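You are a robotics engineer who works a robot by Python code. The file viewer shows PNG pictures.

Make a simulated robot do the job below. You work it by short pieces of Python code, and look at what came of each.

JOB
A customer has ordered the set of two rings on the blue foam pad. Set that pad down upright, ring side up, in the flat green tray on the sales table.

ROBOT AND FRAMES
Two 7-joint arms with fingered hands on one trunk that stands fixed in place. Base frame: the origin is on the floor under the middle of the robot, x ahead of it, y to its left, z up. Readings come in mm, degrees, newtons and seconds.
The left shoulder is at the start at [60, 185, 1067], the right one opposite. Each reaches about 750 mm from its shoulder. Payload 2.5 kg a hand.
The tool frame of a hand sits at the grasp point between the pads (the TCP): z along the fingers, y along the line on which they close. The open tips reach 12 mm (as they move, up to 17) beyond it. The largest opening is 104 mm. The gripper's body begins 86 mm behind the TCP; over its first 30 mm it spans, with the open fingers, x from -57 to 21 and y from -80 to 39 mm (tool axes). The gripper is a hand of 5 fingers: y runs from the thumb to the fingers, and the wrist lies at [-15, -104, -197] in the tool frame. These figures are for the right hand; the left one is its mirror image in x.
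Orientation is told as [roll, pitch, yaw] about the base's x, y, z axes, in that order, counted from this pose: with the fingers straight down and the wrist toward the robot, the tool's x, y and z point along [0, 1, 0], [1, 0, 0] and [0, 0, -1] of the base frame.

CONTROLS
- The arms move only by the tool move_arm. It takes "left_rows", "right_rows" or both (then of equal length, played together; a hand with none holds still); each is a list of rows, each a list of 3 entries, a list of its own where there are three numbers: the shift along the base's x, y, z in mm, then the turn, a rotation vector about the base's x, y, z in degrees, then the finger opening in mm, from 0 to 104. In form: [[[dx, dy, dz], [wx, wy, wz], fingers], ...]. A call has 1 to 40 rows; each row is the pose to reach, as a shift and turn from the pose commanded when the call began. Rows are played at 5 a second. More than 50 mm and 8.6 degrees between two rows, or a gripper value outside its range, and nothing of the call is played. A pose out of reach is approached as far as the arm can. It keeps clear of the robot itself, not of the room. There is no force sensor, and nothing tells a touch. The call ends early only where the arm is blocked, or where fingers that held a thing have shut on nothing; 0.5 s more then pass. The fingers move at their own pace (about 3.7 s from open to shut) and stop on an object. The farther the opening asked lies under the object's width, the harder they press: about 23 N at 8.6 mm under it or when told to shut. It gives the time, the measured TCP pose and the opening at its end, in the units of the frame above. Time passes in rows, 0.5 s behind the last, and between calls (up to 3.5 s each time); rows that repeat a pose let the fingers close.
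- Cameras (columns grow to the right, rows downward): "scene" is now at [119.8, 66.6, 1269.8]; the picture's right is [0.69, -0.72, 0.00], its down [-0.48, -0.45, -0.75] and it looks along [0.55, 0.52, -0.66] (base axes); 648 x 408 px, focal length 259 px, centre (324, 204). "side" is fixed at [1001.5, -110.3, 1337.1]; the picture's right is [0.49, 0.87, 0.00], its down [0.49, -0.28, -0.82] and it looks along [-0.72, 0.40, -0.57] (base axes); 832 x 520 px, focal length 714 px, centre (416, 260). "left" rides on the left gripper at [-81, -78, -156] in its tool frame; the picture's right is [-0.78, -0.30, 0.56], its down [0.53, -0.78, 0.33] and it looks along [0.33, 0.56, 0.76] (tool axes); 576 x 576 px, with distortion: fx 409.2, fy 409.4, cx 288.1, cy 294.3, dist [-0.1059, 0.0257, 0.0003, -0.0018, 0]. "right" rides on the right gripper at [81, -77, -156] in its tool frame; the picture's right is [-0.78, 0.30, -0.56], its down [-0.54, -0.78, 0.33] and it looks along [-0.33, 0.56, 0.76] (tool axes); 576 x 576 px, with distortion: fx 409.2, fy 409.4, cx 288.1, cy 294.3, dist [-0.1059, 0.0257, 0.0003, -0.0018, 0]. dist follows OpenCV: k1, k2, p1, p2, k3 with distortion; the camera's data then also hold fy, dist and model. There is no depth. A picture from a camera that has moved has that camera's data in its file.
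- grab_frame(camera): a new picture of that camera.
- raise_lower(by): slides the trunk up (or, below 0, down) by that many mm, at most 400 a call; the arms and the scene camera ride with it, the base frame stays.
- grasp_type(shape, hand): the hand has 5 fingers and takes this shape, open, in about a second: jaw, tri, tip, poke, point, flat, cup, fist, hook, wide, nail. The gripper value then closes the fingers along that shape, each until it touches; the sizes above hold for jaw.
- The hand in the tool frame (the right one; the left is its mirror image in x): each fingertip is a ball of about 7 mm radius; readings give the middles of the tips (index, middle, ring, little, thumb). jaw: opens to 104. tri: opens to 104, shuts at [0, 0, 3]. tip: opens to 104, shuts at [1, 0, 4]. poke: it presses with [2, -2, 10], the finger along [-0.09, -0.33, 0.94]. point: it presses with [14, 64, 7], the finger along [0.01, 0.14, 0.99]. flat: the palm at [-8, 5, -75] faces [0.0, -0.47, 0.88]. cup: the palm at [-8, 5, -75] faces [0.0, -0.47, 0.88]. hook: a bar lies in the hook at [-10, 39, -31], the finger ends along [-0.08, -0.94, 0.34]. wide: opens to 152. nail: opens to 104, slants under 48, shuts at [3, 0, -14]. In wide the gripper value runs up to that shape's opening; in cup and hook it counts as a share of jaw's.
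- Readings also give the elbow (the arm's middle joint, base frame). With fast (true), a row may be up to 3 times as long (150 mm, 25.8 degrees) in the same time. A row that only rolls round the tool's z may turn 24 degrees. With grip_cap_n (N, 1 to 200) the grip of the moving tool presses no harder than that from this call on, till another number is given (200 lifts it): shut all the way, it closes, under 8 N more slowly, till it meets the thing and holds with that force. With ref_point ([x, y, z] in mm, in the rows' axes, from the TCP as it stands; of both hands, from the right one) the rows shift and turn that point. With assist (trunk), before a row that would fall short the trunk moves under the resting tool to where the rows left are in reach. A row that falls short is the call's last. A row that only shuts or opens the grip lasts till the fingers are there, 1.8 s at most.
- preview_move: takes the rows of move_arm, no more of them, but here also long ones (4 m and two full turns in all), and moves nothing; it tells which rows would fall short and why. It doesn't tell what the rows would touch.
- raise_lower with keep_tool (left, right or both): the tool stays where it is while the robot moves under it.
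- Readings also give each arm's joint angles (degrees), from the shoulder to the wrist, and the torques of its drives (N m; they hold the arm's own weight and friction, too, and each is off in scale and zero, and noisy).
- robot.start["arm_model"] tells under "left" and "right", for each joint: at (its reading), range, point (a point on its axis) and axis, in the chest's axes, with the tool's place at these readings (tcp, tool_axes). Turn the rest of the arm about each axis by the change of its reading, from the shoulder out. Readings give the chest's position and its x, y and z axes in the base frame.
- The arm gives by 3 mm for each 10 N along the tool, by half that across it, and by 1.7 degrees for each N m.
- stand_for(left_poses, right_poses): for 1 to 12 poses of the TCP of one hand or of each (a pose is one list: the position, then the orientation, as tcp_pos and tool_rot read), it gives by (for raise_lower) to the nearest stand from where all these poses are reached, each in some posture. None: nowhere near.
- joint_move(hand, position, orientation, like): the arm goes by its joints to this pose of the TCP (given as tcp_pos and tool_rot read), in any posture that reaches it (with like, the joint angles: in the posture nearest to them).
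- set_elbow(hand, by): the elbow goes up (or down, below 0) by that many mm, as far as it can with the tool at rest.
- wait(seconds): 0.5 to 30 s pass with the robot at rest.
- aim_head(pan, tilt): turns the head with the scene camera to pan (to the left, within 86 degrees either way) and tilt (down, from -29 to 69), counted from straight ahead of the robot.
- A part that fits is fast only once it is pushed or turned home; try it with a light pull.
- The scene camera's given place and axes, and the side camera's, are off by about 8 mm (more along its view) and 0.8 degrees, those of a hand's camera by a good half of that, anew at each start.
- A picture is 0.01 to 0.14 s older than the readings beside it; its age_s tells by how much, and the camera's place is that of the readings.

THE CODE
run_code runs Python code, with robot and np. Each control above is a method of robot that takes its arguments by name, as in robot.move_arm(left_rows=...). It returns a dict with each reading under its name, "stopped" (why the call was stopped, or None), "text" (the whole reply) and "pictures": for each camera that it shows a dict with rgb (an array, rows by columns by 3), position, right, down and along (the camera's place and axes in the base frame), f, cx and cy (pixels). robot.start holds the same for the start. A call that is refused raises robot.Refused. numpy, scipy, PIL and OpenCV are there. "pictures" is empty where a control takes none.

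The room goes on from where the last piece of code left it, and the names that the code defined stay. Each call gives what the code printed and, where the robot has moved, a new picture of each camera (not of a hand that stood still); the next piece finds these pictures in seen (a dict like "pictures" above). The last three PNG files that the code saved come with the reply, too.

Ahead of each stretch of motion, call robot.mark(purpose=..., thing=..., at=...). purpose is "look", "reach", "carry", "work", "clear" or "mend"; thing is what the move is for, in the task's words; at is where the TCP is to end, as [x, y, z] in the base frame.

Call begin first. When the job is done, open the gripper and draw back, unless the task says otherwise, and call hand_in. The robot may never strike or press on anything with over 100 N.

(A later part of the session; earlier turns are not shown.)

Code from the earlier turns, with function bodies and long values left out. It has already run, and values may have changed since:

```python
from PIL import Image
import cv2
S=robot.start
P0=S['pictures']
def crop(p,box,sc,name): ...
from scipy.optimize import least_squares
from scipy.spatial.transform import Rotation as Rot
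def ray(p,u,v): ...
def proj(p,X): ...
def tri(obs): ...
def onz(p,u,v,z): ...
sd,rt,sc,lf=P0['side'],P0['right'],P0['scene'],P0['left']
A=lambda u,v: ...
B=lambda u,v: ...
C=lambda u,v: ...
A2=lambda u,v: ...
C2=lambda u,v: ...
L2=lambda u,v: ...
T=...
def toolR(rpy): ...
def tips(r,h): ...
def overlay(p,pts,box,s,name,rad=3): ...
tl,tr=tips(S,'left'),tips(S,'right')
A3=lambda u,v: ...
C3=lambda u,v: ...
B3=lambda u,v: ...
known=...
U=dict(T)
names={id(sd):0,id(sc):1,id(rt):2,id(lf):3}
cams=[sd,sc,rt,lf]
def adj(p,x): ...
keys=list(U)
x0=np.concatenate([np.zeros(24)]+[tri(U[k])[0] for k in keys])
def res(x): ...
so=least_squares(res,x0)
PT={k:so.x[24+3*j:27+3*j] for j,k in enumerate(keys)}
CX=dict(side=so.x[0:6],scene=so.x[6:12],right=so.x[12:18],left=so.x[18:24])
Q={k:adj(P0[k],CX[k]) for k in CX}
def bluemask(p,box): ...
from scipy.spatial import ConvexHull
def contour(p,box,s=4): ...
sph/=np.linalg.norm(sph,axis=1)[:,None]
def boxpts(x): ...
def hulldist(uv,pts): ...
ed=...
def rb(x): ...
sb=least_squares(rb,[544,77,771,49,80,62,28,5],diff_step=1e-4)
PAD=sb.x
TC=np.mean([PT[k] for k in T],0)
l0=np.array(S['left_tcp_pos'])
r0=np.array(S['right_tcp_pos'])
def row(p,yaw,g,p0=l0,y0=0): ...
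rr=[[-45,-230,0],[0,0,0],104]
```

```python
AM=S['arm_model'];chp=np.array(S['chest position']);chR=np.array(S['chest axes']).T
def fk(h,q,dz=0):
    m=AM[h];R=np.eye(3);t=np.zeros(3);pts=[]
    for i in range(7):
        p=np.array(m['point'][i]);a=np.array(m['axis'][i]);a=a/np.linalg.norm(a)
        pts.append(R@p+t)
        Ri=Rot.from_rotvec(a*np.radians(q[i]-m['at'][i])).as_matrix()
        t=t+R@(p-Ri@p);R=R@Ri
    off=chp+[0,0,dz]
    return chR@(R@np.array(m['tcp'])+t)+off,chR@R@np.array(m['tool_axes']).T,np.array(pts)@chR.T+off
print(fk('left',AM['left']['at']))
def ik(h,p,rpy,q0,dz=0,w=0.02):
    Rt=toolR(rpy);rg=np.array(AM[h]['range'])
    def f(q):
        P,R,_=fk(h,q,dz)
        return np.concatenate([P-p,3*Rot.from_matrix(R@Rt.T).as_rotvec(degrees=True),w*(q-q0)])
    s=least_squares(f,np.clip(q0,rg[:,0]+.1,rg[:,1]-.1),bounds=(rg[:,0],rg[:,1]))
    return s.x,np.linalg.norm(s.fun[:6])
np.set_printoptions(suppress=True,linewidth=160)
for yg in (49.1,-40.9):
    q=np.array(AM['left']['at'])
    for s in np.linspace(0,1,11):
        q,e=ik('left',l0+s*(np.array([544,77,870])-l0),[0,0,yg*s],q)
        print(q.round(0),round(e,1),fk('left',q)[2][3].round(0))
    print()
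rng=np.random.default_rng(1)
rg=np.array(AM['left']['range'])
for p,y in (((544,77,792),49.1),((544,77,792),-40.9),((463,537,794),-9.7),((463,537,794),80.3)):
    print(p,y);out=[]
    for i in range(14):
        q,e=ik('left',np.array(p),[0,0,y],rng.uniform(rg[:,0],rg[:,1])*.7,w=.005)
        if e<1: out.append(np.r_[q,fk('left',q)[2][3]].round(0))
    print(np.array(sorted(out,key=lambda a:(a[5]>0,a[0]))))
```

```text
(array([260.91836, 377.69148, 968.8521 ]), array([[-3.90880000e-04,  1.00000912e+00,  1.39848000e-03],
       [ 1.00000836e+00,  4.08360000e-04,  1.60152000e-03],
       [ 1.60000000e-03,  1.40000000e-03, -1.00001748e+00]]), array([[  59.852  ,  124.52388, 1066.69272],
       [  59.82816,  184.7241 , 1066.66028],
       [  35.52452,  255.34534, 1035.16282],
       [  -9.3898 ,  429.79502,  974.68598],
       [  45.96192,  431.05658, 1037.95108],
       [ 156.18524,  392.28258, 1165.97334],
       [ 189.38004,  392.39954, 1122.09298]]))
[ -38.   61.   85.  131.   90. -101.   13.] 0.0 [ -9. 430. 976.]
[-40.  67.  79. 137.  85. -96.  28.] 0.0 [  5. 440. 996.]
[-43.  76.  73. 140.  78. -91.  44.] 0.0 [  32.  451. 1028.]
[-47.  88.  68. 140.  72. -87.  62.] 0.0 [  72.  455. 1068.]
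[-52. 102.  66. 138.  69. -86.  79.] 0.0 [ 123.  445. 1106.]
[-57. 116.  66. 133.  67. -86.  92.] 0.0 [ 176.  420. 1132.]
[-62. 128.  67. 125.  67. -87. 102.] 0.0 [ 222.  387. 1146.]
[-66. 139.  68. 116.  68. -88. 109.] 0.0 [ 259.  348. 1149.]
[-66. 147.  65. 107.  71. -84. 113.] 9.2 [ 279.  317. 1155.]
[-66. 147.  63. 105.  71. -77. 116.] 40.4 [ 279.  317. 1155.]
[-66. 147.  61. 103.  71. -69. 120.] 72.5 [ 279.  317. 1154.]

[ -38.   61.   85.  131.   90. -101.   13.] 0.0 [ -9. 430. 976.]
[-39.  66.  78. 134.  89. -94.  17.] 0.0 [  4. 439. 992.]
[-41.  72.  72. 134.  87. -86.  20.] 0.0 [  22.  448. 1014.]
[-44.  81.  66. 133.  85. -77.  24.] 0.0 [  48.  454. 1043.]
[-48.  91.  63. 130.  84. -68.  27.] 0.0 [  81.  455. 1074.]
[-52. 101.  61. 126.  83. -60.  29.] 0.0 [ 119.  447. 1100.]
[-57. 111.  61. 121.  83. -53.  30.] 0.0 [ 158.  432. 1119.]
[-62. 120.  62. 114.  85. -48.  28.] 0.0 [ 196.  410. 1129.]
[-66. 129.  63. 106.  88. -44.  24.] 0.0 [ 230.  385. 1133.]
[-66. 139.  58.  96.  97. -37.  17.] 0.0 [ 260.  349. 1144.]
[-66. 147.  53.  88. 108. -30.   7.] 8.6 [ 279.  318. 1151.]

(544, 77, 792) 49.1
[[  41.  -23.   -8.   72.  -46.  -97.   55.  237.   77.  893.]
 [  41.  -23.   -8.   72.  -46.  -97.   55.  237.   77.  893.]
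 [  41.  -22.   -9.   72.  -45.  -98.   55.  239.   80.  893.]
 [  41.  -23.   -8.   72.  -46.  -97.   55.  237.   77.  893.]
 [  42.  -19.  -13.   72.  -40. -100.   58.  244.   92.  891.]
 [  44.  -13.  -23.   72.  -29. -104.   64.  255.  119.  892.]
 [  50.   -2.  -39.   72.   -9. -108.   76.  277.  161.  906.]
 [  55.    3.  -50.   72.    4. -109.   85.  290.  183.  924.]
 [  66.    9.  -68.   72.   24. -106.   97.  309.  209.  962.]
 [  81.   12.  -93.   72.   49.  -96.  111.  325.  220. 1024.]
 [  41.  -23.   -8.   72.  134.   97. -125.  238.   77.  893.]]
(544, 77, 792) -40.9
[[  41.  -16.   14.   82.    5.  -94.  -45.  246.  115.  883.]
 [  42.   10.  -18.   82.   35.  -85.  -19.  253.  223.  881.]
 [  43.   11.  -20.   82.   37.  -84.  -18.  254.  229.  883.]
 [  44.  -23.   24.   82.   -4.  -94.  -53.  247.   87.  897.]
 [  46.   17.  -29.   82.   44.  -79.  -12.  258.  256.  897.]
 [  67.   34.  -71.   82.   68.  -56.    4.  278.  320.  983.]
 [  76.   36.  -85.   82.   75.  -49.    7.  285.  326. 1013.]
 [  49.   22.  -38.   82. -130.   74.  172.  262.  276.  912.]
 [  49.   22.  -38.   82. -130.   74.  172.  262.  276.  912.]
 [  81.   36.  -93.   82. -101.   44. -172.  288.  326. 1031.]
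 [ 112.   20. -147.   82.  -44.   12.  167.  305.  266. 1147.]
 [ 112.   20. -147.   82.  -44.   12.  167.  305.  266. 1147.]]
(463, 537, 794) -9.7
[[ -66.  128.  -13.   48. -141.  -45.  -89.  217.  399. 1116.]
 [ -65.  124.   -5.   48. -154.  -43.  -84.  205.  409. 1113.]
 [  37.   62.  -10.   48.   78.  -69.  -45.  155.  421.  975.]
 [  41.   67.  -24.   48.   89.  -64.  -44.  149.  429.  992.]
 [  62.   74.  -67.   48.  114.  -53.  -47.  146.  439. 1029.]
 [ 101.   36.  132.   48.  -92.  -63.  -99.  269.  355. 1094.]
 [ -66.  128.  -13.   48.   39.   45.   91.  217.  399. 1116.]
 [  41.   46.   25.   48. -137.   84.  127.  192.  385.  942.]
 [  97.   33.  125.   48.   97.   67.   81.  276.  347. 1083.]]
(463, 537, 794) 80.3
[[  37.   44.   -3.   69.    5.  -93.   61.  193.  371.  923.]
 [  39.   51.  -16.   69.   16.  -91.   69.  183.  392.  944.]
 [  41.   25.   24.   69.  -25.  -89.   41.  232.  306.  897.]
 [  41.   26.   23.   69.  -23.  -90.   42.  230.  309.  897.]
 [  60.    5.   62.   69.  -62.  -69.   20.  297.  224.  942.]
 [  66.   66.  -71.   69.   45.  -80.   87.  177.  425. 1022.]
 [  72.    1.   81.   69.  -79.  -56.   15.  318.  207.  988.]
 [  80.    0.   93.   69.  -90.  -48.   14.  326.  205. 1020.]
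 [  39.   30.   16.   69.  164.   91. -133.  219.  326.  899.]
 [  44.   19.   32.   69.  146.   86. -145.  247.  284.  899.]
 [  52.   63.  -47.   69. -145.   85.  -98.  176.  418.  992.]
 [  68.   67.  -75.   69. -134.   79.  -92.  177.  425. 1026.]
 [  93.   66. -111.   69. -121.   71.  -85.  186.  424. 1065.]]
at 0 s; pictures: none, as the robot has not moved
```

```python
def bez(Pts,s):
    Pts=[np.array(p,float) for p in Pts]
    while len(Pts)>1: Pts=[a*(1-s)+b*s for a,b in zip(Pts[:-1],Pts[1:])]
    return Pts[0]
ease=lambda t:0.5-0.5*np.cos(np.pi*np.clip(t,0,1))
YG,YP=-40.9,80.3
pre=np.array([544,77,850.])
def approach(c,n=20,rd=(-30,-190,0)):
    L=[];R=[]
    for i in range(1,n+1):
        s=ease(i/n)
        L.append(row(bez([l0]+c+[pre],s),YG*s,104))
        R.append([[float(a) for a in np.array(rd)*ease(i/(n*.6))],[0,0,0],104])
    return L,R
for c in ([(440,380,900)],[(520,380,900)],[(420,380,860),(544,200,900)],[(480,400,880),(544,250,900)],[(540,400,880),(560,300,880)]):
    L,R=approach(c)
    L+=[row((544,77,796),YG,104),row((544,77,860),YG,104),row((463,537,860),YP,104),row((463,537,798),YP,104),row((463,537,900),YP,104)];R+=[R[-1]]*5
    print(c,robot.preview_move(left_rows=L,right_rows=R)['text'].split('\n')[:-2])
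```

```text
[(440, 380, 900)] ['left hand would fall short: row 18, 19, 20, 21, 22 (row 18: joint 1, 2 at its end (1 is at the shoulder); short by 5.0 mm and 0.0 degrees; another posture of the arm reaches the last pose; with assist the robot looks for a place from which the rows are in reach)']
[(520, 380, 900)] ['left hand would fall short: row 18, 19, 20, 21, 22 (row 18: joint 1, 2 at its end (1 is at the shoulder); short by 10.0 mm and 1.0 degrees; another posture of the arm reaches the last pose; with assist the robot looks for a place from which the rows are in reach)']
[(420, 380, 860), (544, 200, 900)] ['left hand would fall short: row 18, 19, 20, 21, 22 (row 18: joint 1, 2 at its end (1 is at the shoulder); short by 14.0 mm and 1.0 degrees; another posture of the arm reaches the last pose; with assist the robot looks for a place from which the rows are in reach)']
[(480, 400, 880), (544, 250, 900)] ['left hand would fall short: row 18, 19, 20, 21, 22 (row 18: joint 1, 2 at its end (1 is at the shoulder); short by 13.0 mm and 1.0 degrees; another posture of the arm reaches the last pose; with assist the robot looks for a place from which the rows are in reach)']
[(540, 400, 880), (560, 300, 880)] ['left hand would fall short: row 18, 19, 20, 21, 22 (row 18: joint 1, 2 at its end (1 is at the shoulder); short by 14.0 mm and 1.0 degrees; another posture of the arm reaches the last pose; with assist the robot looks for a place from which the rows are in reach)']
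at 0 s; pictures: scene, side
```

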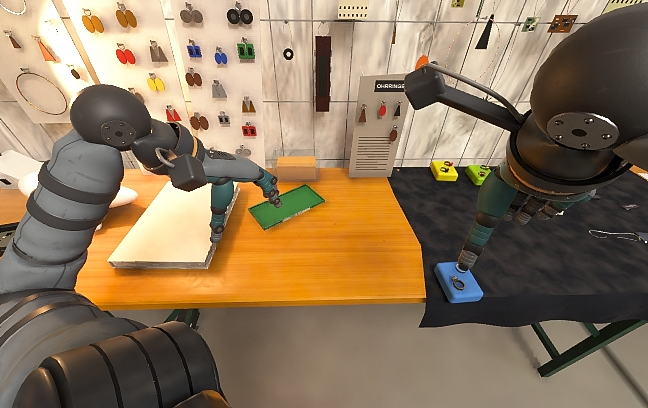

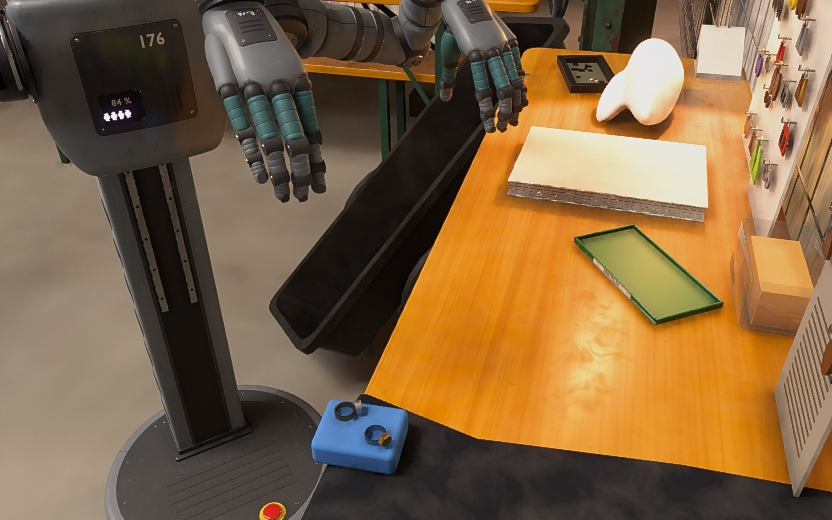

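```python
qa=np.array(AM['left']['at'])
for like in ([48,10,-18,88,35,-85,-19],[52,20,-35,88,48,-76,-8],[46,0,-5,88,22,-90,-30]):
    qb,e=ik('left',np.array([544,77,870.]),[0,0,YG],np.array(like,float));print(qb.round(0),e)
    for s in np.linspace(0,1,11):
        P,R,J=fk('left',qa+(qb-qa)*s)
        print(P.round(0),'z',R[:,2].round(2),'elbow',J[3].round(0),'wrist',J[5].round(0),'cam',(P+R@[-81,-78,-156]).round(0))
q=np.array(AM['right']['at'])
for s in np.linspace(0,1,6):
    q,e=ik('right',r0+s*np.array([-20,-200,0]),[0,0,0],q);print(q.round(0),fk('right',q)[2][3].round(0))
```

```text
[ 51.  10. -17.  84.  38. -95. -15.] 0.002013513156068478
[261. 378. 969.] z [ 0.  0. -1.] elbow [ -9. 430. 975.] wrist [ 156.  392. 1166.] cam [ 183.  296. 1125.]
[275. 393. 945.] z [ 0.02 -0.1  -0.99] elbow [ -2. 418. 944.] wrist [ 165.  421. 1138.] cam [ 198.  323. 1107.]
[295. 397. 916.] z [ 0.04 -0.2  -0.98] elbow [ 14. 404. 915.] wrist [ 182.  442. 1104.] cam [ 218.  342. 1083.]
[321. 389. 885.] z [ 0.04 -0.28 -0.96] elbow [ 37. 388. 889.] wrist [ 209.  451. 1068.] cam [ 243.  350. 1056.]
[354. 367. 856.] z [ 0.02 -0.35 -0.94] elbow [ 67. 370. 869.] wrist [ 246.  447. 1035.] cam [ 275.  344. 1030.]
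[391. 332. 835.] z [-0.02 -0.39 -0.92] elbow [102. 349. 856.] wrist [ 290.  428. 1010.] cam [ 311.  323. 1009.]
[429. 287. 822.] z [-0.05 -0.4  -0.92] elbow [140. 327. 850.] wrist [339. 395. 996.] cam [349. 288. 997.]
[465. 235. 820.] z [-0.09 -0.36 -0.93] elbow [179. 303. 854.] wrist [387. 349. 996.] cam [383. 241. 994.]
[497. 180. 829.] z [-0.1  -0.28 -0.95] elbow [217. 277. 866.] wrist [ 428.  292. 1010.] cam [ 409.  186. 1000.]
[523. 126. 846.] z [-0.08 -0.16 -0.98] elbow [251. 251. 887.] wrist [ 459.  226. 1035.] cam [ 426.  126. 1012.]
[544.  77. 870.] z [ 0. -0. -1.] elbow [281. 224. 915.] wrist [ 475.  157. 1067.] cam [ 432.   67. 1026.]
[ 57.  21. -34.  84.  52. -86.  -5.] 0.0022208302303360038
[261. 378. 969.] z [ 0.  0. -1.] elbow [ -9. 430. 975.] wrist [ 156.  392. 1166.] cam [ 183.  296. 1125.]
[281. 383. 947.] z [ 0.02 -0.12 -0.99] elbow [  2. 421. 947.] wrist [ 172.  418. 1139.] cam [ 201.  319. 1110.]
[306. 378. 922.] z [ 0.03 -0.23 -0.97] elbow [ 21. 410. 922.] wrist [ 195.  435. 1107.] cam [ 225.  333. 1090.]
[337. 363. 897.] z [ 0.03 -0.32 -0.95] elbow [ 46. 398. 900.] wrist [ 227.  440. 1076.] cam [ 254.  336. 1068.]
[371. 337. 875.] z [ 0.01 -0.39 -0.92] elbow [ 76. 384. 884.] wrist [ 266.  432. 1048.] cam [ 287.  327. 1047.]
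[408. 300. 859.] z [-0.02 -0.42 -0.91] elbow [111. 368. 874.] wrist [ 311.  411. 1028.] cam [ 323.  304. 1031.]
[443. 256. 850.] z [-0.06 -0.42 -0.91] elbow [148. 351. 872.] wrist [ 357.  376. 1018.] cam [ 358.  268. 1022.]
[474. 207. 847.] z [-0.09 -0.38 -0.92] elbow [186. 332. 878.] wrist [ 399.  330. 1019.] cam [ 388.  223. 1019.]
[501. 158. 851.] z [-0.1  -0.29 -0.95] elbow [222. 312. 892.] wrist [ 435.  275. 1029.] cam [ 411.  171. 1020.]
[524. 113. 859.] z [-0.07 -0.16 -0.98] elbow [255. 292. 913.] wrist [ 460.  216. 1047.] cam [ 425.  117. 1023.]
[544.  77. 870.] z [ 0. -0. -1.] elbow [284. 271. 941.] wrist [ 475.  157. 1067.] cam [ 432.   67. 1026.]
[  49.   -2.   -4.   84.   24. -101.  -25.] 0.0020453606380039764
[261. 378. 969.] z [ 0.  0. -1.] elbow [ -9. 430. 975.] wrist [ 156.  392. 1166.] cam [ 183.  296. 1125.]
[271. 402. 945.] z [ 0.03 -0.08 -1.  ] elbow [ -5. 416. 941.] wrist [ 159.  424. 1137.] cam [ 195.  328. 1105.]
[286. 414. 912.] z [ 0.05 -0.17 -0.98] elbow [  9. 398. 908.] wrist [ 171.  448. 1100.] cam [ 211.  350. 1077.]
[308. 411. 875.] z [ 0.05 -0.25 -0.97] elbow [ 32. 378. 879.] wrist [ 193.  460. 1061.] cam [ 234.  361. 1045.]
[339. 392. 841.] z [ 0.03 -0.32 -0.95] elbow [ 62. 355. 856.] wrist [ 227.  458. 1023.] cam [ 264.  357. 1014.]
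[376. 358. 813.] z [-0.   -0.36 -0.93] elbow [ 98. 329. 841.] wrist [271. 441. 993.] cam [301. 337. 989.]
[417. 311. 798.] z [-0.04 -0.38 -0.92] elbow [137. 301. 835.] wrist [323. 408. 976.] cam [340. 302. 974.]
[457. 255. 796.] z [-0.08 -0.35 -0.93] elbow [178. 272. 839.] wrist [375. 361. 975.] cam [377. 253. 971.]
[493. 194. 809.] z [-0.1  -0.28 -0.96] elbow [216. 241. 853.] wrist [422. 301. 992.] cam [408. 195. 981.]
[523. 134. 834.] z [-0.08 -0.16 -0.98] elbow [250. 209. 875.] wrist [ 457.  232. 1024.] cam [ 426.  131. 1000.]
[544.  77. 870.] z [ 0. -0. -1.] elbow [277. 176. 906.] wrist [ 475.  157. 1067.] cam [ 432.   67. 1026.]
[118.   5. -84.  93. -99.  96. -93.] [ 298. -189. 1195.]
[118.  13. -83. 101. -98.  96. -93.] [ 295. -229. 1193.]
[117.  22. -82. 108. -97.  97. -95.] [ 288. -268. 1188.]
[117.  31. -81. 114. -96.  97. -97.] [ 274. -305. 1180.]
[ 117.   39.  -80.  119.  -95.   97. -101.] [ 256. -341. 1170.]
[ 117.   48.  -79.  122.  -94.   96. -107.] [ 232. -373. 1157.]
at 0 s; pictures: none, as the robot has not moved
```

```python
qb,e=ik('left',np.array([544,77,860.]),[0,0,YG],np.array([62,28,-50,84,62,-74,2.]));print(qb.round(0),e)
print(np.array([np.r_[fk('left',qa+(qb-qa)*s)[0],fk('left',qa+(qb-qa)*s)[2][3]] for s in np.linspace(0,1,11)]).round(0))
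rd=np.array([-20,-170,0.])
robot.mark(purpose="clear",thing="room for the left hand at the blue foam pad",at=[float(a) for a in r0+rd])
r=robot.move_arm(right_rows=[[[float(a) for a in rd*ease(i/7)],[0,0,0],104] for i in range(1,8)])
print(r['stopped'],r['right_tcp_pos'],r['right_elbow'])
if r['stopped'] is None and abs(r['right_tcp_pos'][1]-(r0+rd)[1])<10:
    robot.mark(purpose="reach",thing="blue foam pad",at=[544,77,860])
    r=robot.joint_move(hand='left',position=[544,77,860],orientation=[0,0,YG],like=[float(a) for a in qb])
    print(r['text'])
```

```text
[ 64.  29. -50.  84.  62. -75.   1.] 0.0003375943370321324
[[261. 378. 969.  -9. 430. 975.]
 [286. 374. 948.   5. 423. 949.]
 [316. 362. 925.  27. 414. 927.]
 [350. 340. 905.  54. 404. 908.]
 [386. 309. 887.  85. 392. 895.]
 [421. 269. 875. 120. 380. 889.]
 [453. 223. 867. 157. 366. 890.]
 [480. 176. 862. 193. 351. 899.]
 [503. 133. 860. 228. 335. 916.]
 [523.  99. 859. 258. 319. 940.]
 [544.  77. 860. 284. 303. 970.]]
None [393.8, -93.1, 1039.4] [246.4, -350.8, 1168.3]
clock: 7.3
left_tcp_pos: [543.5, 77.8, 859.5]
left_tool_rot: [-0.1, 0.0, -41.1]
left_grip_width: 103.7
left_shape: jaw
left_fingertips: [[-5.4, 58.3, 3.2], [11.5, 58.6, 4.2], [27.8, 59.6, -0.8], [42.3, 57.0, -18.8], [0.2, -58.6, 2.5]]
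left_joint angles: [62.7, 29.2, -48.3, 85.8, 61.7, -75.9, 0.8]
left_joint torques: [16.04, 0.63, 3.09, 1.86, 0.1, 0.92, 0.03]
left_elbow: [281.5, 303.7, 968.0]
right_tcp_pos: [393.6, -93.7, 1038.6]
right_tool_rot: [-0.1, 0.2, 0.0]
right_grip_width: 103.8
right_shape: jaw
right_fingertips: [[5.8, 58.6, 2.8], [-11.5, 59.1, 4.3], [-28.0, 59.7, -0.1], [-42.8, 57.6, -18.8], [-0.2, -59.3, 2.0]]
right_joint angles: [117.0, 42.3, -78.4, 121.3, -93.9, 97.9, -102.1]
right_joint torques: [6.7, 0.34, 4.11, -1.06, -0.68, -0.03, 0.03]
right_elbow: [246.4, -350.8, 1168.3]
trunk travel left (down, up): [-622.0, 228.0]
chest position: [4.0, 0.5, 1066.1]
chest axes: [[1.0, 0.0, -0.004], [0.0, 1.0, 0.0001], [0.004, -0.0001, 1.0]]
head pan, tilt: [43.6, 40.9]
at 7 s; pictures: scene, right, left, side
```

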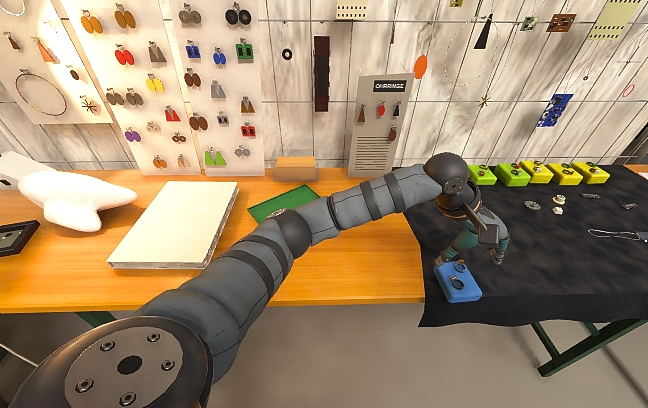

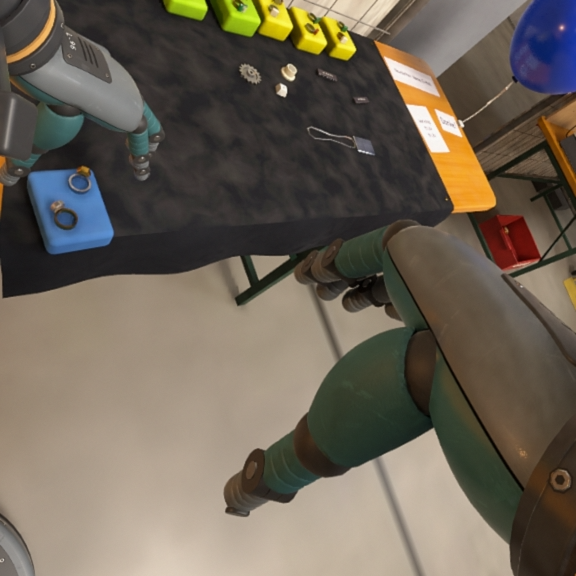

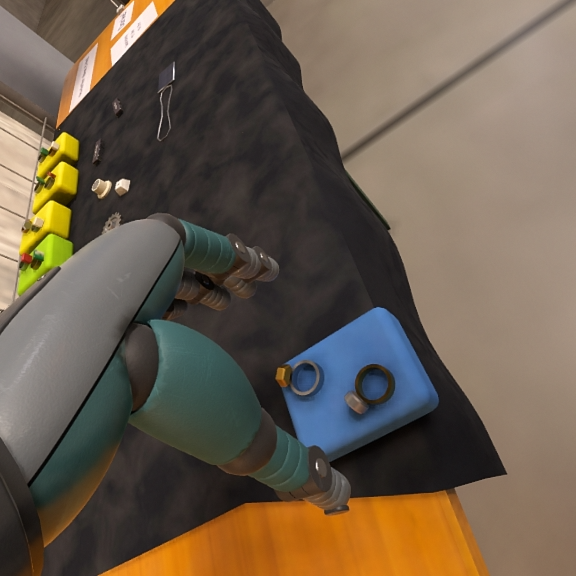

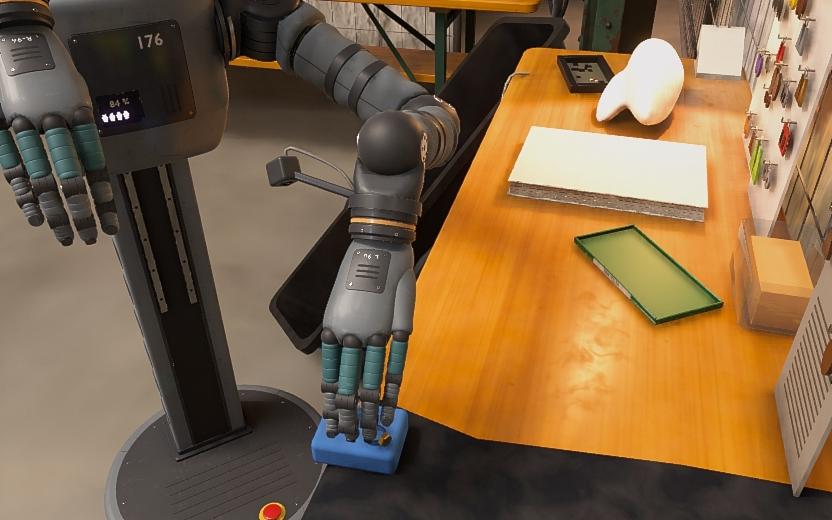

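```python
P1=dict(seen);Q1={k:adj(P1[k],CX[k]) for k in P1};r1=r
overlay(Q1['left'],np.vstack([boxpts(PAD),PT['ring1'],PT['ring2'],PT['cc'],PT['ck']]),(230,290,470,520),4,'a.png',1.5)
overlay(Q1['right'],np.vstack([boxpts(PAD),PT['ring1'],PT['ring2'],tips(r,'left')]),(0,120,180,270),5,'b.png',1.5)
overlay(Q1['side'],tips(r,'left'),(290,380,430,490),6,'c.png',3)
p1=np.array([544,77,860.])
L=[row(p,y,104,p1,YG) for p,y in (((544,77,796),YG),((544,77,860),YG),((463,537,860),YP),((463,537,798),YP),((463,537,900),YP))]
print(robot.preview_move(left_rows=L)['text'])
```

```text
every row is in reach
left fingertips at the last pose, as now bent (base frame): [[479.0, 593.0, 897.0], [462.0, 597.0, 896.0], [446.0, 601.0, 900.0], [430.0, 600.0, 919.0], [453.0, 479.0, 898.0]]
at 7 s; pictures: scene, side, a.png, b.png, c.png
```

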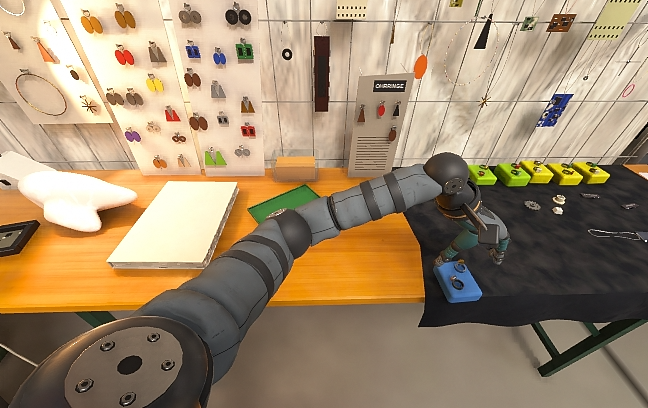

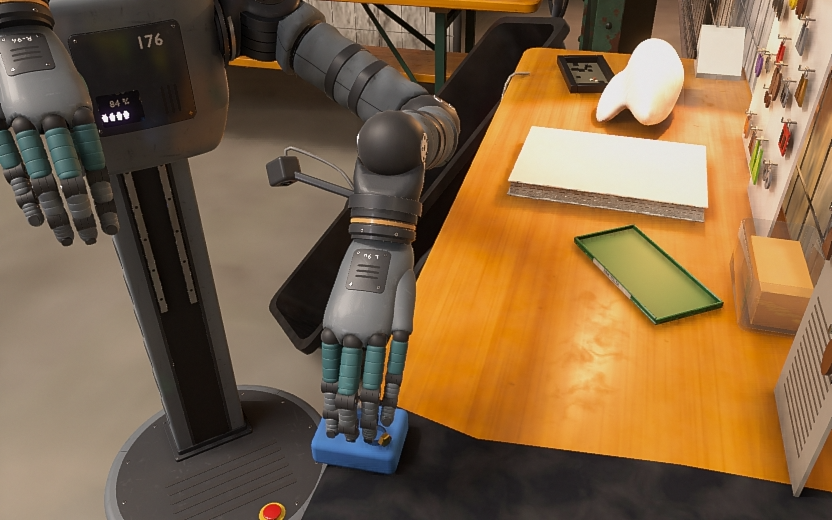

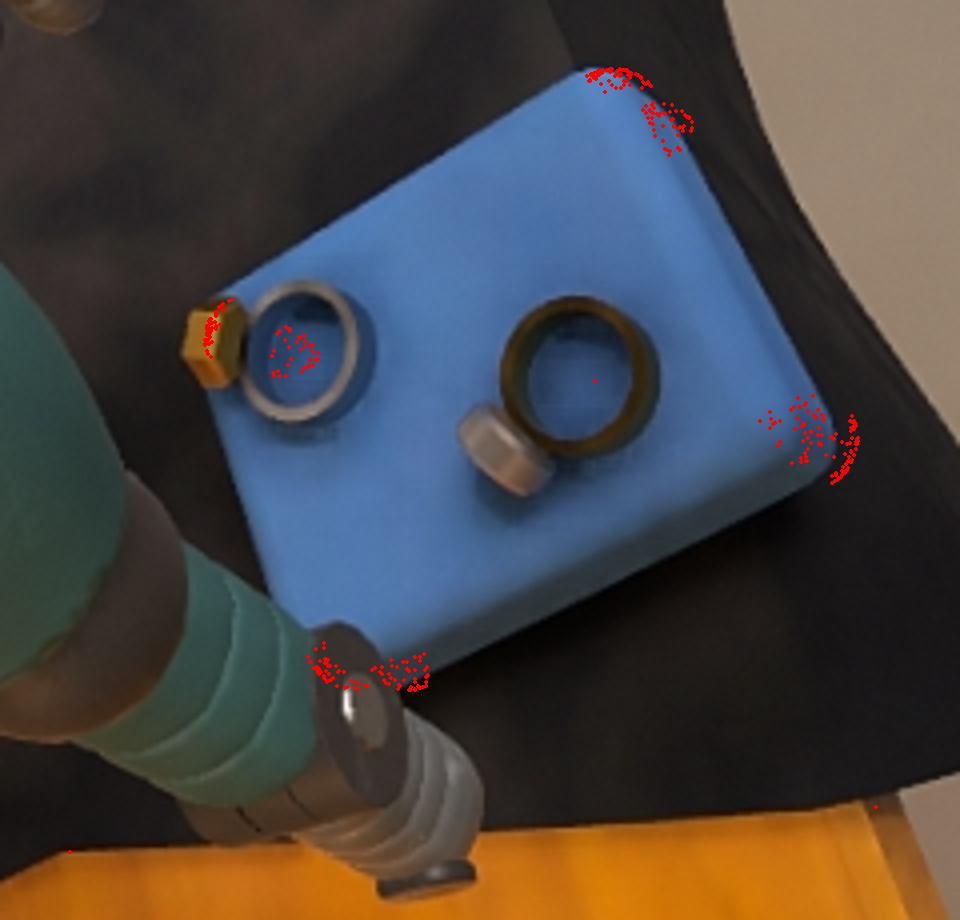

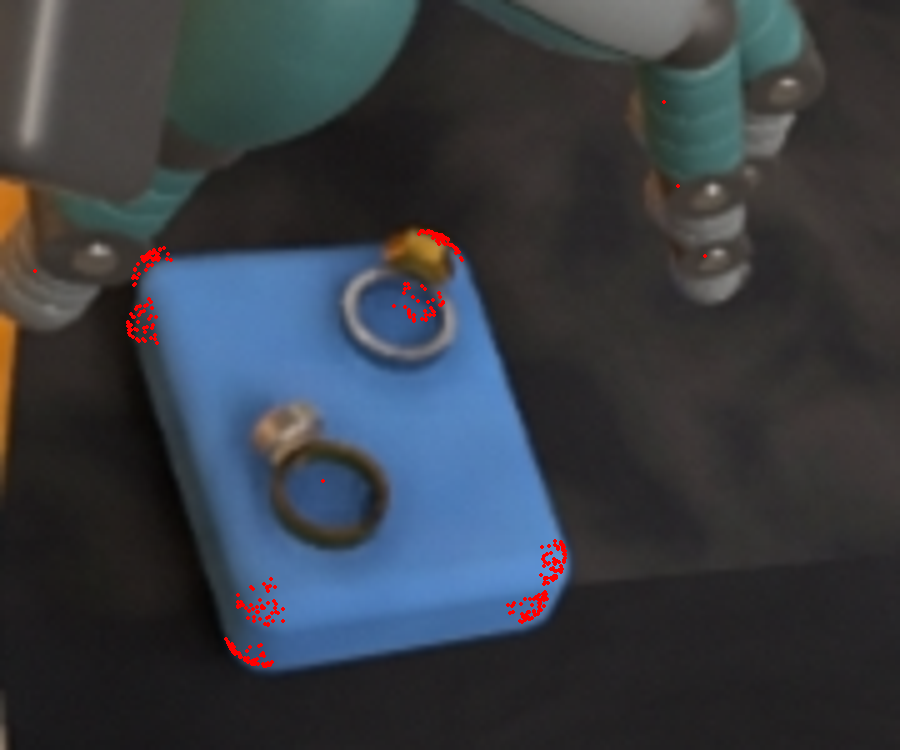

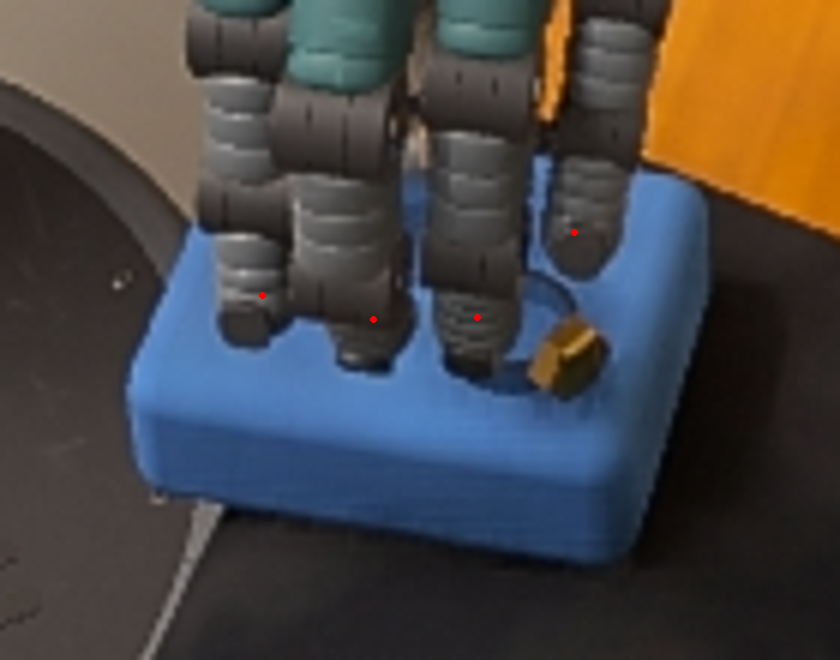

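```python
lf1,rt1,sd1=P1['left'],P1['right'],P1['side']
names.update({id(lf1):3,id(rt1):2,id(sd1):0})
La=lambda u,v:(lf1,230+u/4,290+v/4)
Rb=lambda u,v:(rt1,u/5,120+v/5)
Sc=lambda u,v:(sd1,290+u/6,380+v/6)
U2={k:list(v) for k,v in U.items()}
U2['ring1']+=[La(573,376),Rb(331,490)];U2['ring2']+=[La(299,351),Rb(398,315)]
U2['gold']+=[La(216,343),Rb(420,254)];U2['silver']+=[La(506,450),Rb(287,430)]
U2['cc']+=[La(868,801)];U2['ck']+=[La(62,853)]
t1=tips(r1,'left')
known2=known+[(Sc(254,305),t1[0]),(Sc(372,325),t1[1]),(Sc(477,330),t1[2]),(Sc(586,240),t1[3]),(Rb(710,266),t1[0]),(Rb(48,284),t1[4])]
def res2(x):
    cam=lambda p:adj(p,x[6*names[id(p)]:6*names[id(p)]+6]);r=[]
    for i in range(4):
        r+=list(x[6*i:6*i+6]/((1 if i<2 else .55)*np.array([5,5,8,.5,.5,.5])))
    for (p,u,v),X in known2: r+=list((proj(cam(p),X)[0]-[u,v])/(1.5 if names[id(p)]<2 else 3))
    for j,k in enumerate(keys):
        for p,u,v in U2[k]: r+=list((proj(cam(p),x[24+3*j:27+3*j])[0]-[u,v])/(0.8 if k not in('cc','ck') else 1.5))
    Z=x[24:].reshape(-1,3)[:,2]
    return np.array(r+list((Z[:4]-Z[:4].mean())/0.5)+[Z[-1]-Z[-2],Z[4]-Z[5]])
s2=least_squares(res2,so.x);print(s2.cost,s2.x[:24].reshape(4,6).round(2))
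PT={k:s2.x[24+3*j:27+3*j] for j,k in enumerate(keys)}
for k in PT:print(k,PT[k].round(1))
CX=dict(side=s2.x[0:6],scene=s2.x[6:12],right=s2.x[12:18],left=s2.x[18:24])
E=[(adj(P0[c],CX[c]),np.array(ed[c])) for c in ed]
E+=[(adj(lf1,CX['left']),np.array([La(*q)[1:] for q in [(250,270),(400,178),(550,83),(600,67),(670,118),(750,262),(825,400),(828,470),(700,542),(500,645),(265,585),(220,445)]])),
    (adj(rt1,CX['right']),np.array([Rb(*q)[1:] for q in [(180,252),(350,244),(490,330),(560,525),(570,585),(535,630),(400,653),(265,672),(215,610),(170,460),(134,320)]]))]
sb=least_squares(lambda x:np.concatenate([hulldist(proj(c,boxpts(x)),e) for c,e in E]+[[(x[2]-771)/3]]),PAD,diff_step=1e-4);PAD=sb.x;print(PAD.round(1),np.abs(sb.fun).max())
TC=np.mean([PT[k] for k in T],0);print(TC)
```

```text
23.93419963644749 [[ 0.1  -1.14  3.63 -0.07 -0.35  0.46]
 [-4.19 -2.53  4.35  0.39  0.51 -0.21]
 [ 0.81 -0.78 -8.73  0.23 -0.1   0.28]
 [ 2.31  2.01 -4.76 -0.02 -0.22  0.19]]
t_nl [357.5 503.6 778.9]
t_fl [373.5 603.2 779. ]
t_fr [567.8 570.2 779. ]
t_nr [551.4 470.9 778.9]
ring1 [523.6  71.1 808.2]
ring2 [566.3  83.7 808.4]
gold [579.5  87.7 811. ]
silver [528.   83.8 810.1]
cc [476.8 109.5 771.2]
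ck [595.9 184.3 771.7]
[545.1  77.3 772.6  49.   85.7  66.8  31.1   8.1] 1.569289590910671
[462.52959494 536.97216513 778.94882683]
at 7 s; pictures: none, as the robot has not moved
```

```python
pg=np.array([544.5,76.7,796.])
robot.mark(purpose="reach",thing="blue foam pad",at=[float(a) for a in pg])
L=[row(p1+(pg-p1)*ease(i/6),YG,float(104-22*i/6),p1,YG) for i in range(1,7)]
L+=[row(pg,YG,56,p1,YG)]*2
r=robot.move_arm(left_rows=L,grip_cap_n=8);print(r['text'])
print(tips(r,'left').round(1))
```

```text
clock: 10.2
left_tcp_pos: [544.5, 77.5, 796.5]
left_tool_rot: [-0.2, 0.0, -41.0]
left_grip_width: 55.3
left_shape: jaw
left_fingertips: [[-5.5, 36.7, 4.2], [11.1, 35.5, 3.0], [28.0, 36.2, 0.1], [43.4, 34.1, -11.3], [-0.1, -35.3, 2.6]]
left_joint angles: [55.6, 29.0, -50.0, 83.3, 58.1, -67.9, -1.9]
left_joint torques: [16.24, 0.18, 2.98, 2.04, 0.07, 1.04, 0.01]
left_elbow: [270.8, 304.1, 940.2]
right_tcp_pos: [393.7, -93.7, 1038.6]
right_tool_rot: [-0.1, 0.2, 0.0]
right_grip_width: 103.8
right_shape: jaw
right_fingertips: [[5.8, 58.6, 2.8], [-11.5, 59.1, 4.3], [-28.0, 59.7, -0.1], [-42.8, 57.6, -18.8], [-0.2, -59.3, 2.0]]
right_joint angles: [117.0, 42.3, -78.5, 121.2, -93.9, 97.9, -102.1]
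right_joint torques: [6.78, 0.27, 4.24, -0.92, -0.64, -0.06, 0.04]
right_elbow: [246.4, -350.8, 1168.3]
left joints allow a turn about the tool's z of: [60.0, -130.0]
trunk travel left (down, up): [-622.0, 228.0]
chest position: [4.0, 0.5, 1066.1]
chest axes: [[1.0, 0.0, -0.004], [0.0, 1.0, 0.0], [0.004, 0.0, 1.0]]
head pan, tilt: [43.6, 40.9]
[[568.6  49.3 792.3]
 [578.6  62.6 793.5]
 [590.2  74.9 796.3]
 [598.7  87.9 807.6]
 [517.8 100.6 793.9]]
at 10 s; pictures: scene, left, side
```

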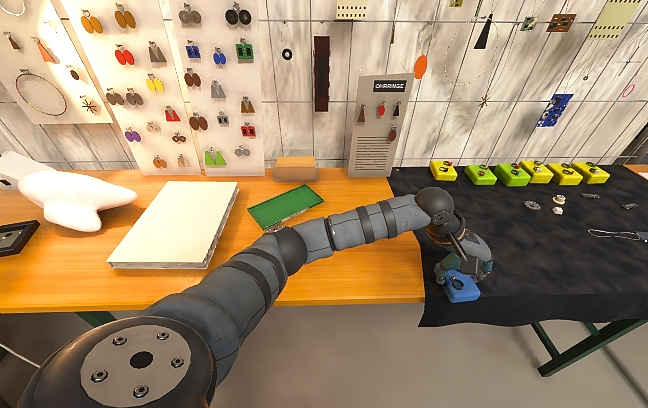

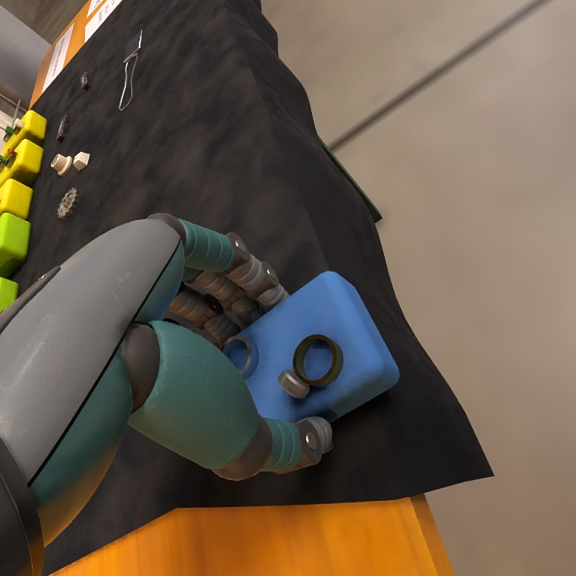

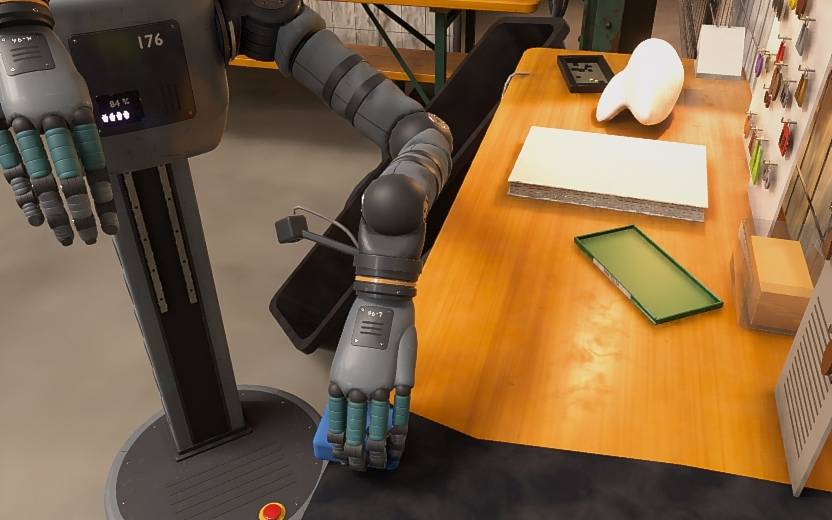

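```python
P2=dict(seen);r2=r
g=robot.grab_frame(camera='right');P2['right']=g['pictures']['right'];print(g['text'][:600])
Q2={k:adj(P2[k],CX[k]) for k in P2}
overlay(Q2['left'],np.vstack([boxpts(PAD),tips(r,'left')]),(180,240,420,470),4,'a.png',1.5)
overlay(Q2['right'],np.vstack([boxpts(PAD),tips(r,'left')]),(0,120,180,270),5,'b.png',1)
overlay(Q2['side'],np.vstack([boxpts(PAD),tips(r,'left')]),(290,380,430,490),6,'c.png',1)
```

```text
taken
at 10 s; pictures: a.png, b.png, c.png
```

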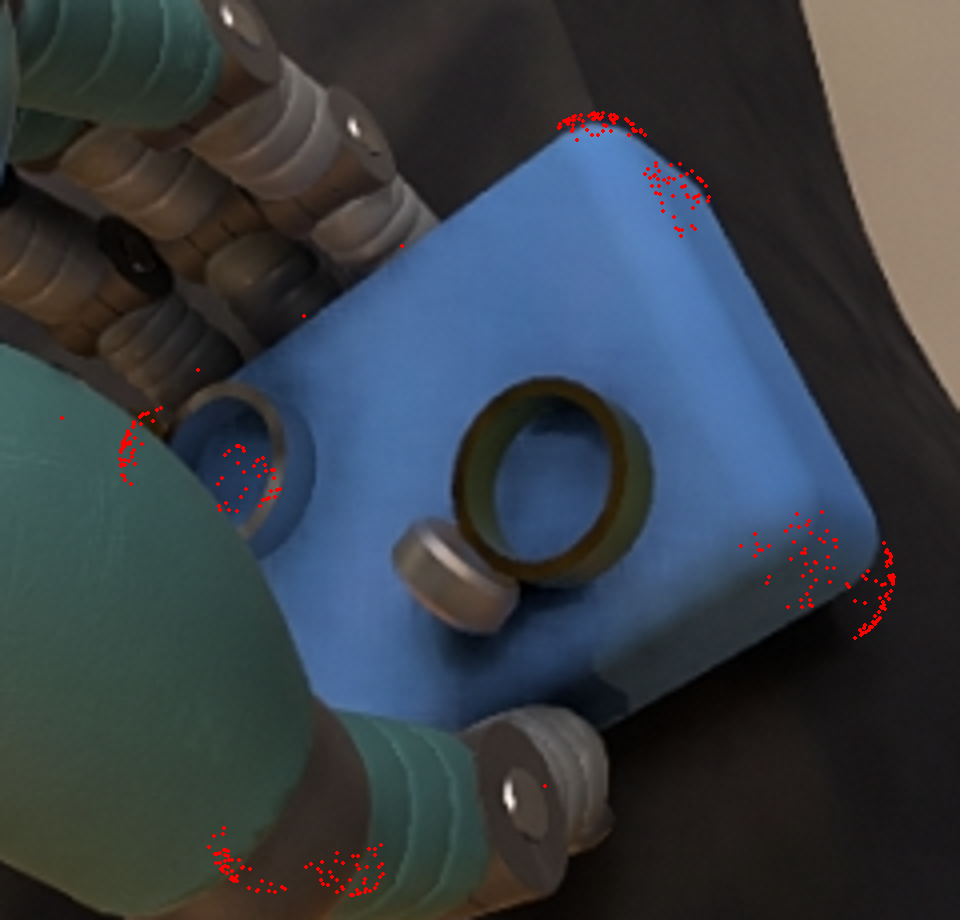

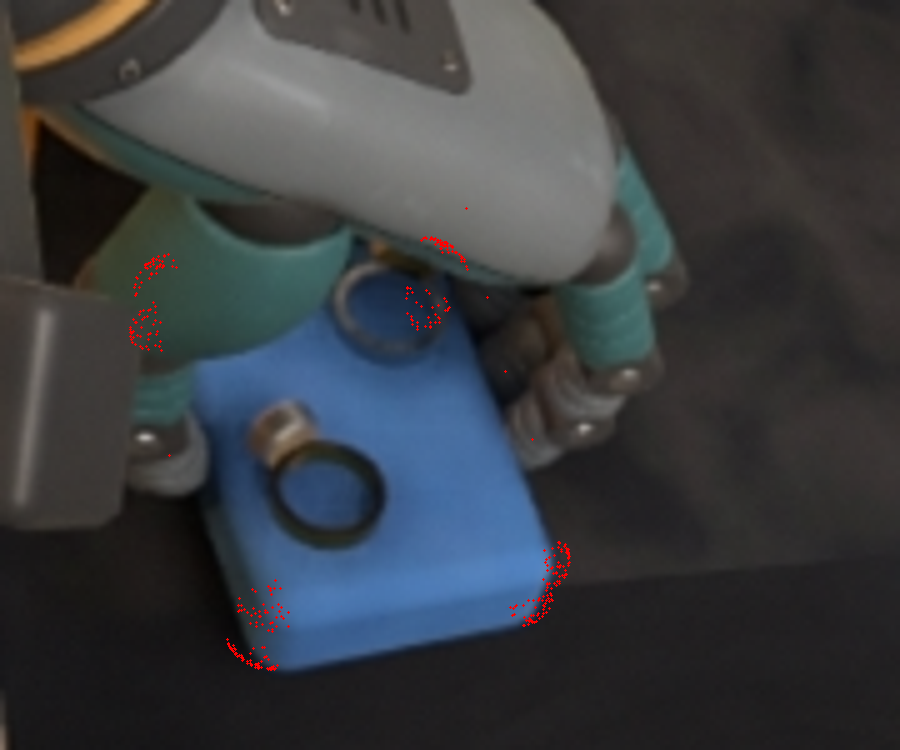

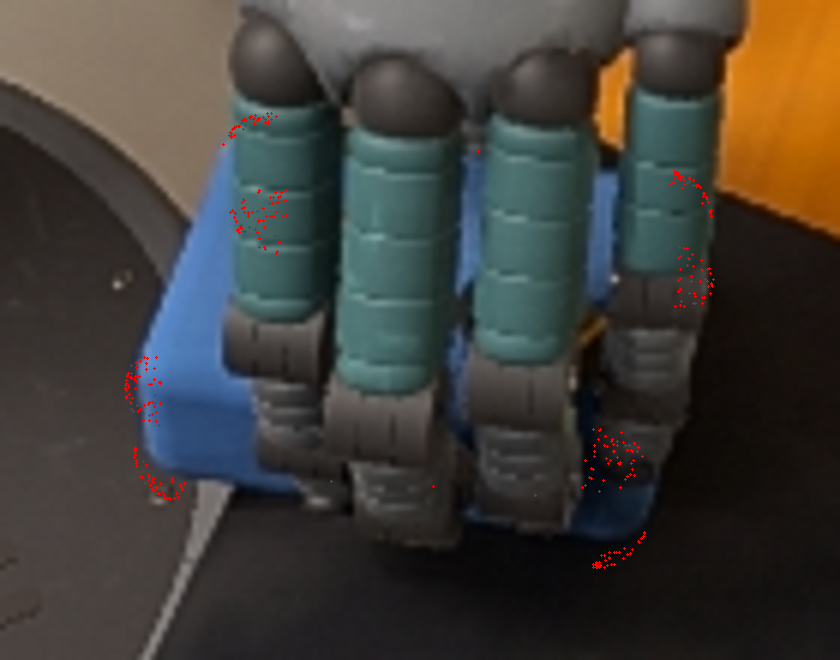

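```python
pl=pg+[0,8,45]
robot.mark(purpose="carry",thing="blue foam pad",at=[float(a) for a in pl])
L=[row(bez([pg,pg+[0,0,28],pl],ease(i/5)),YG,56,pg,YG) for i in range(1,6)]
r=robot.move_arm(left_rows=L);print(r['stopped'],r['left_tcp_pos'],r['left_grip_width'],r['left_fingertips'])
```

```text
None [544.8, 85.0, 840.9] 55.6 [[-5.6, 35.4, 4.3], [11.2, 34.9, 3.6], [27.7, 34.7, 0.2], [42.5, 36.9, -11.6], [-0.6, -34.8, 3.1]]
at 12 s; pictures: scene, left, side
```

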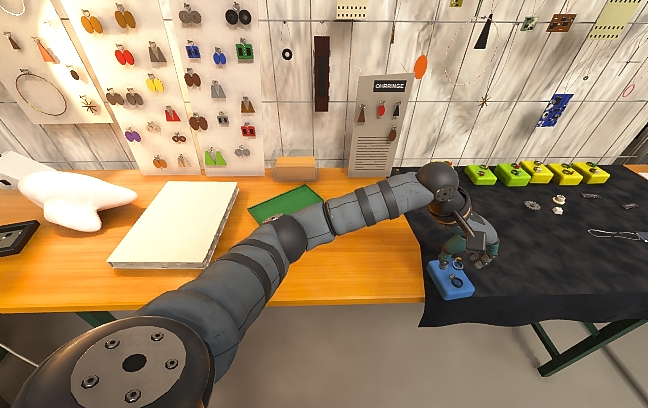

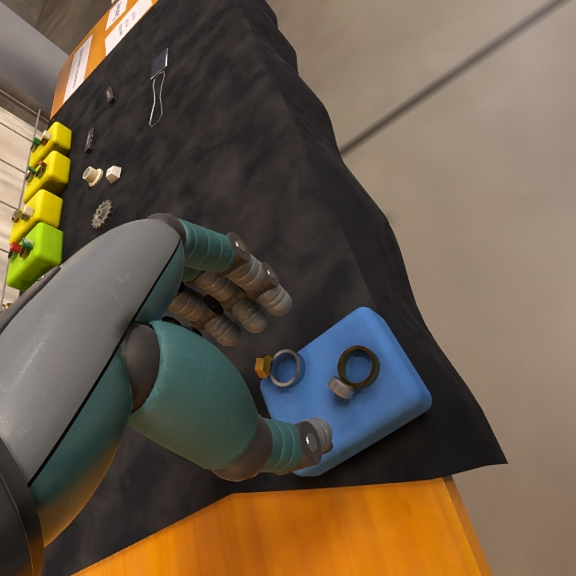

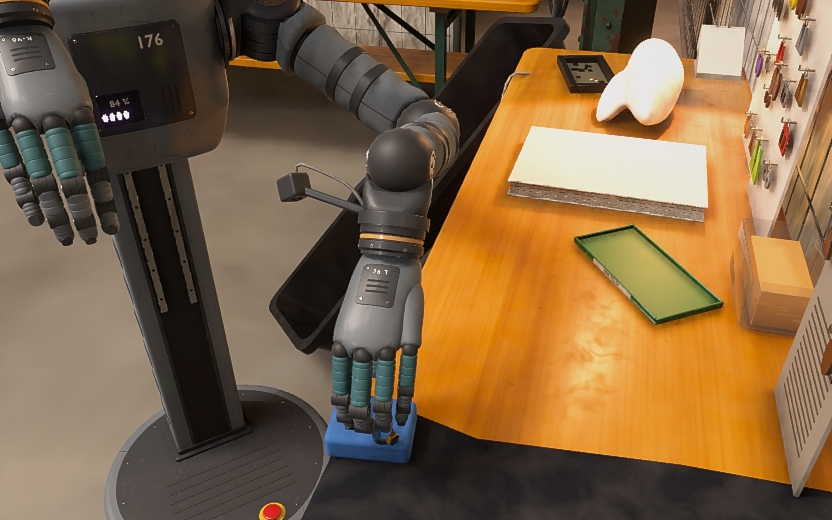

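```python
P3=dict(seen);r3=r
P3['right']=robot.grab_frame(camera='right')['pictures']['right']
Q3={k:adj(P3[k],CX[k]) for k in P3}
overlay(Q3['left'],np.vstack([boxpts(PAD),tips(r,'left')]),(220,270,460,500),4,'a.png',1)
overlay(Q3['right'],np.vstack([boxpts(PAD),tips(r,'left')]),(0,120,180,270),5,'b.png',1)
overlay(Q3['side'],np.vstack([boxpts(PAD),tips(r,'left')]),(290,380,430,490),6,'c.png',1)
print(r['text'])
```

```text
clock: 11.7
left_tcp_pos: [544.8, 85.0, 840.9]
left_tool_rot: [-0.2, 0.0, -41.0]
left_grip_width: 55.6
left_shape: jaw
left_fingertips: [[-5.6, 35.4, 4.3], [11.2, 34.9, 3.6], [27.7, 34.7, 0.2], [42.5, 36.9, -11.6], [-0.6, -34.8, 3.1]]
left_joint angles: [60.0, 30.2, -47.9, 85.4, 61.1, -73.8, -1.0]
left_joint torques: [16.8, 0.2, 3.02, 1.72, 0.08, 1.02, -0.02]
left_elbow: [276.2, 305.9, 957.3]
right_tcp_pos: [393.7, -93.6, 1038.6]
right_tool_rot: [-0.1, 0.2, 0.0]
right_grip_width: 103.8
right_shape: jaw
right_fingertips: [[5.8, 58.6, 2.8], [-11.5, 59.1, 4.3], [-28.0, 59.7, -0.1], [-42.8, 57.6, -18.8], [-0.2, -59.3, 2.0]]
right_joint angles: [117.0, 42.3, -78.5, 121.3, -93.9, 97.9, -102.1]
right_joint torques: [7.03, -0.01, 4.18, -1.24, -0.68, -0.03, 0.01]
right_elbow: [246.4, -350.8, 1168.3]
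left joints allow a turn about the tool's z of: [60.0, -130.0]
trunk travel left (down, up): [-622.0, 228.0]
chest position: [4.0, 0.6, 1066.1]
chest axes: [[1.0, 0.0, -0.004], [0.0, 1.0, 0.0], [0.004, 0.0, 1.0]]
head pan, tilt: [43.6, 40.9]
at 12 s; pictures: a.png, b.png, c.png
```

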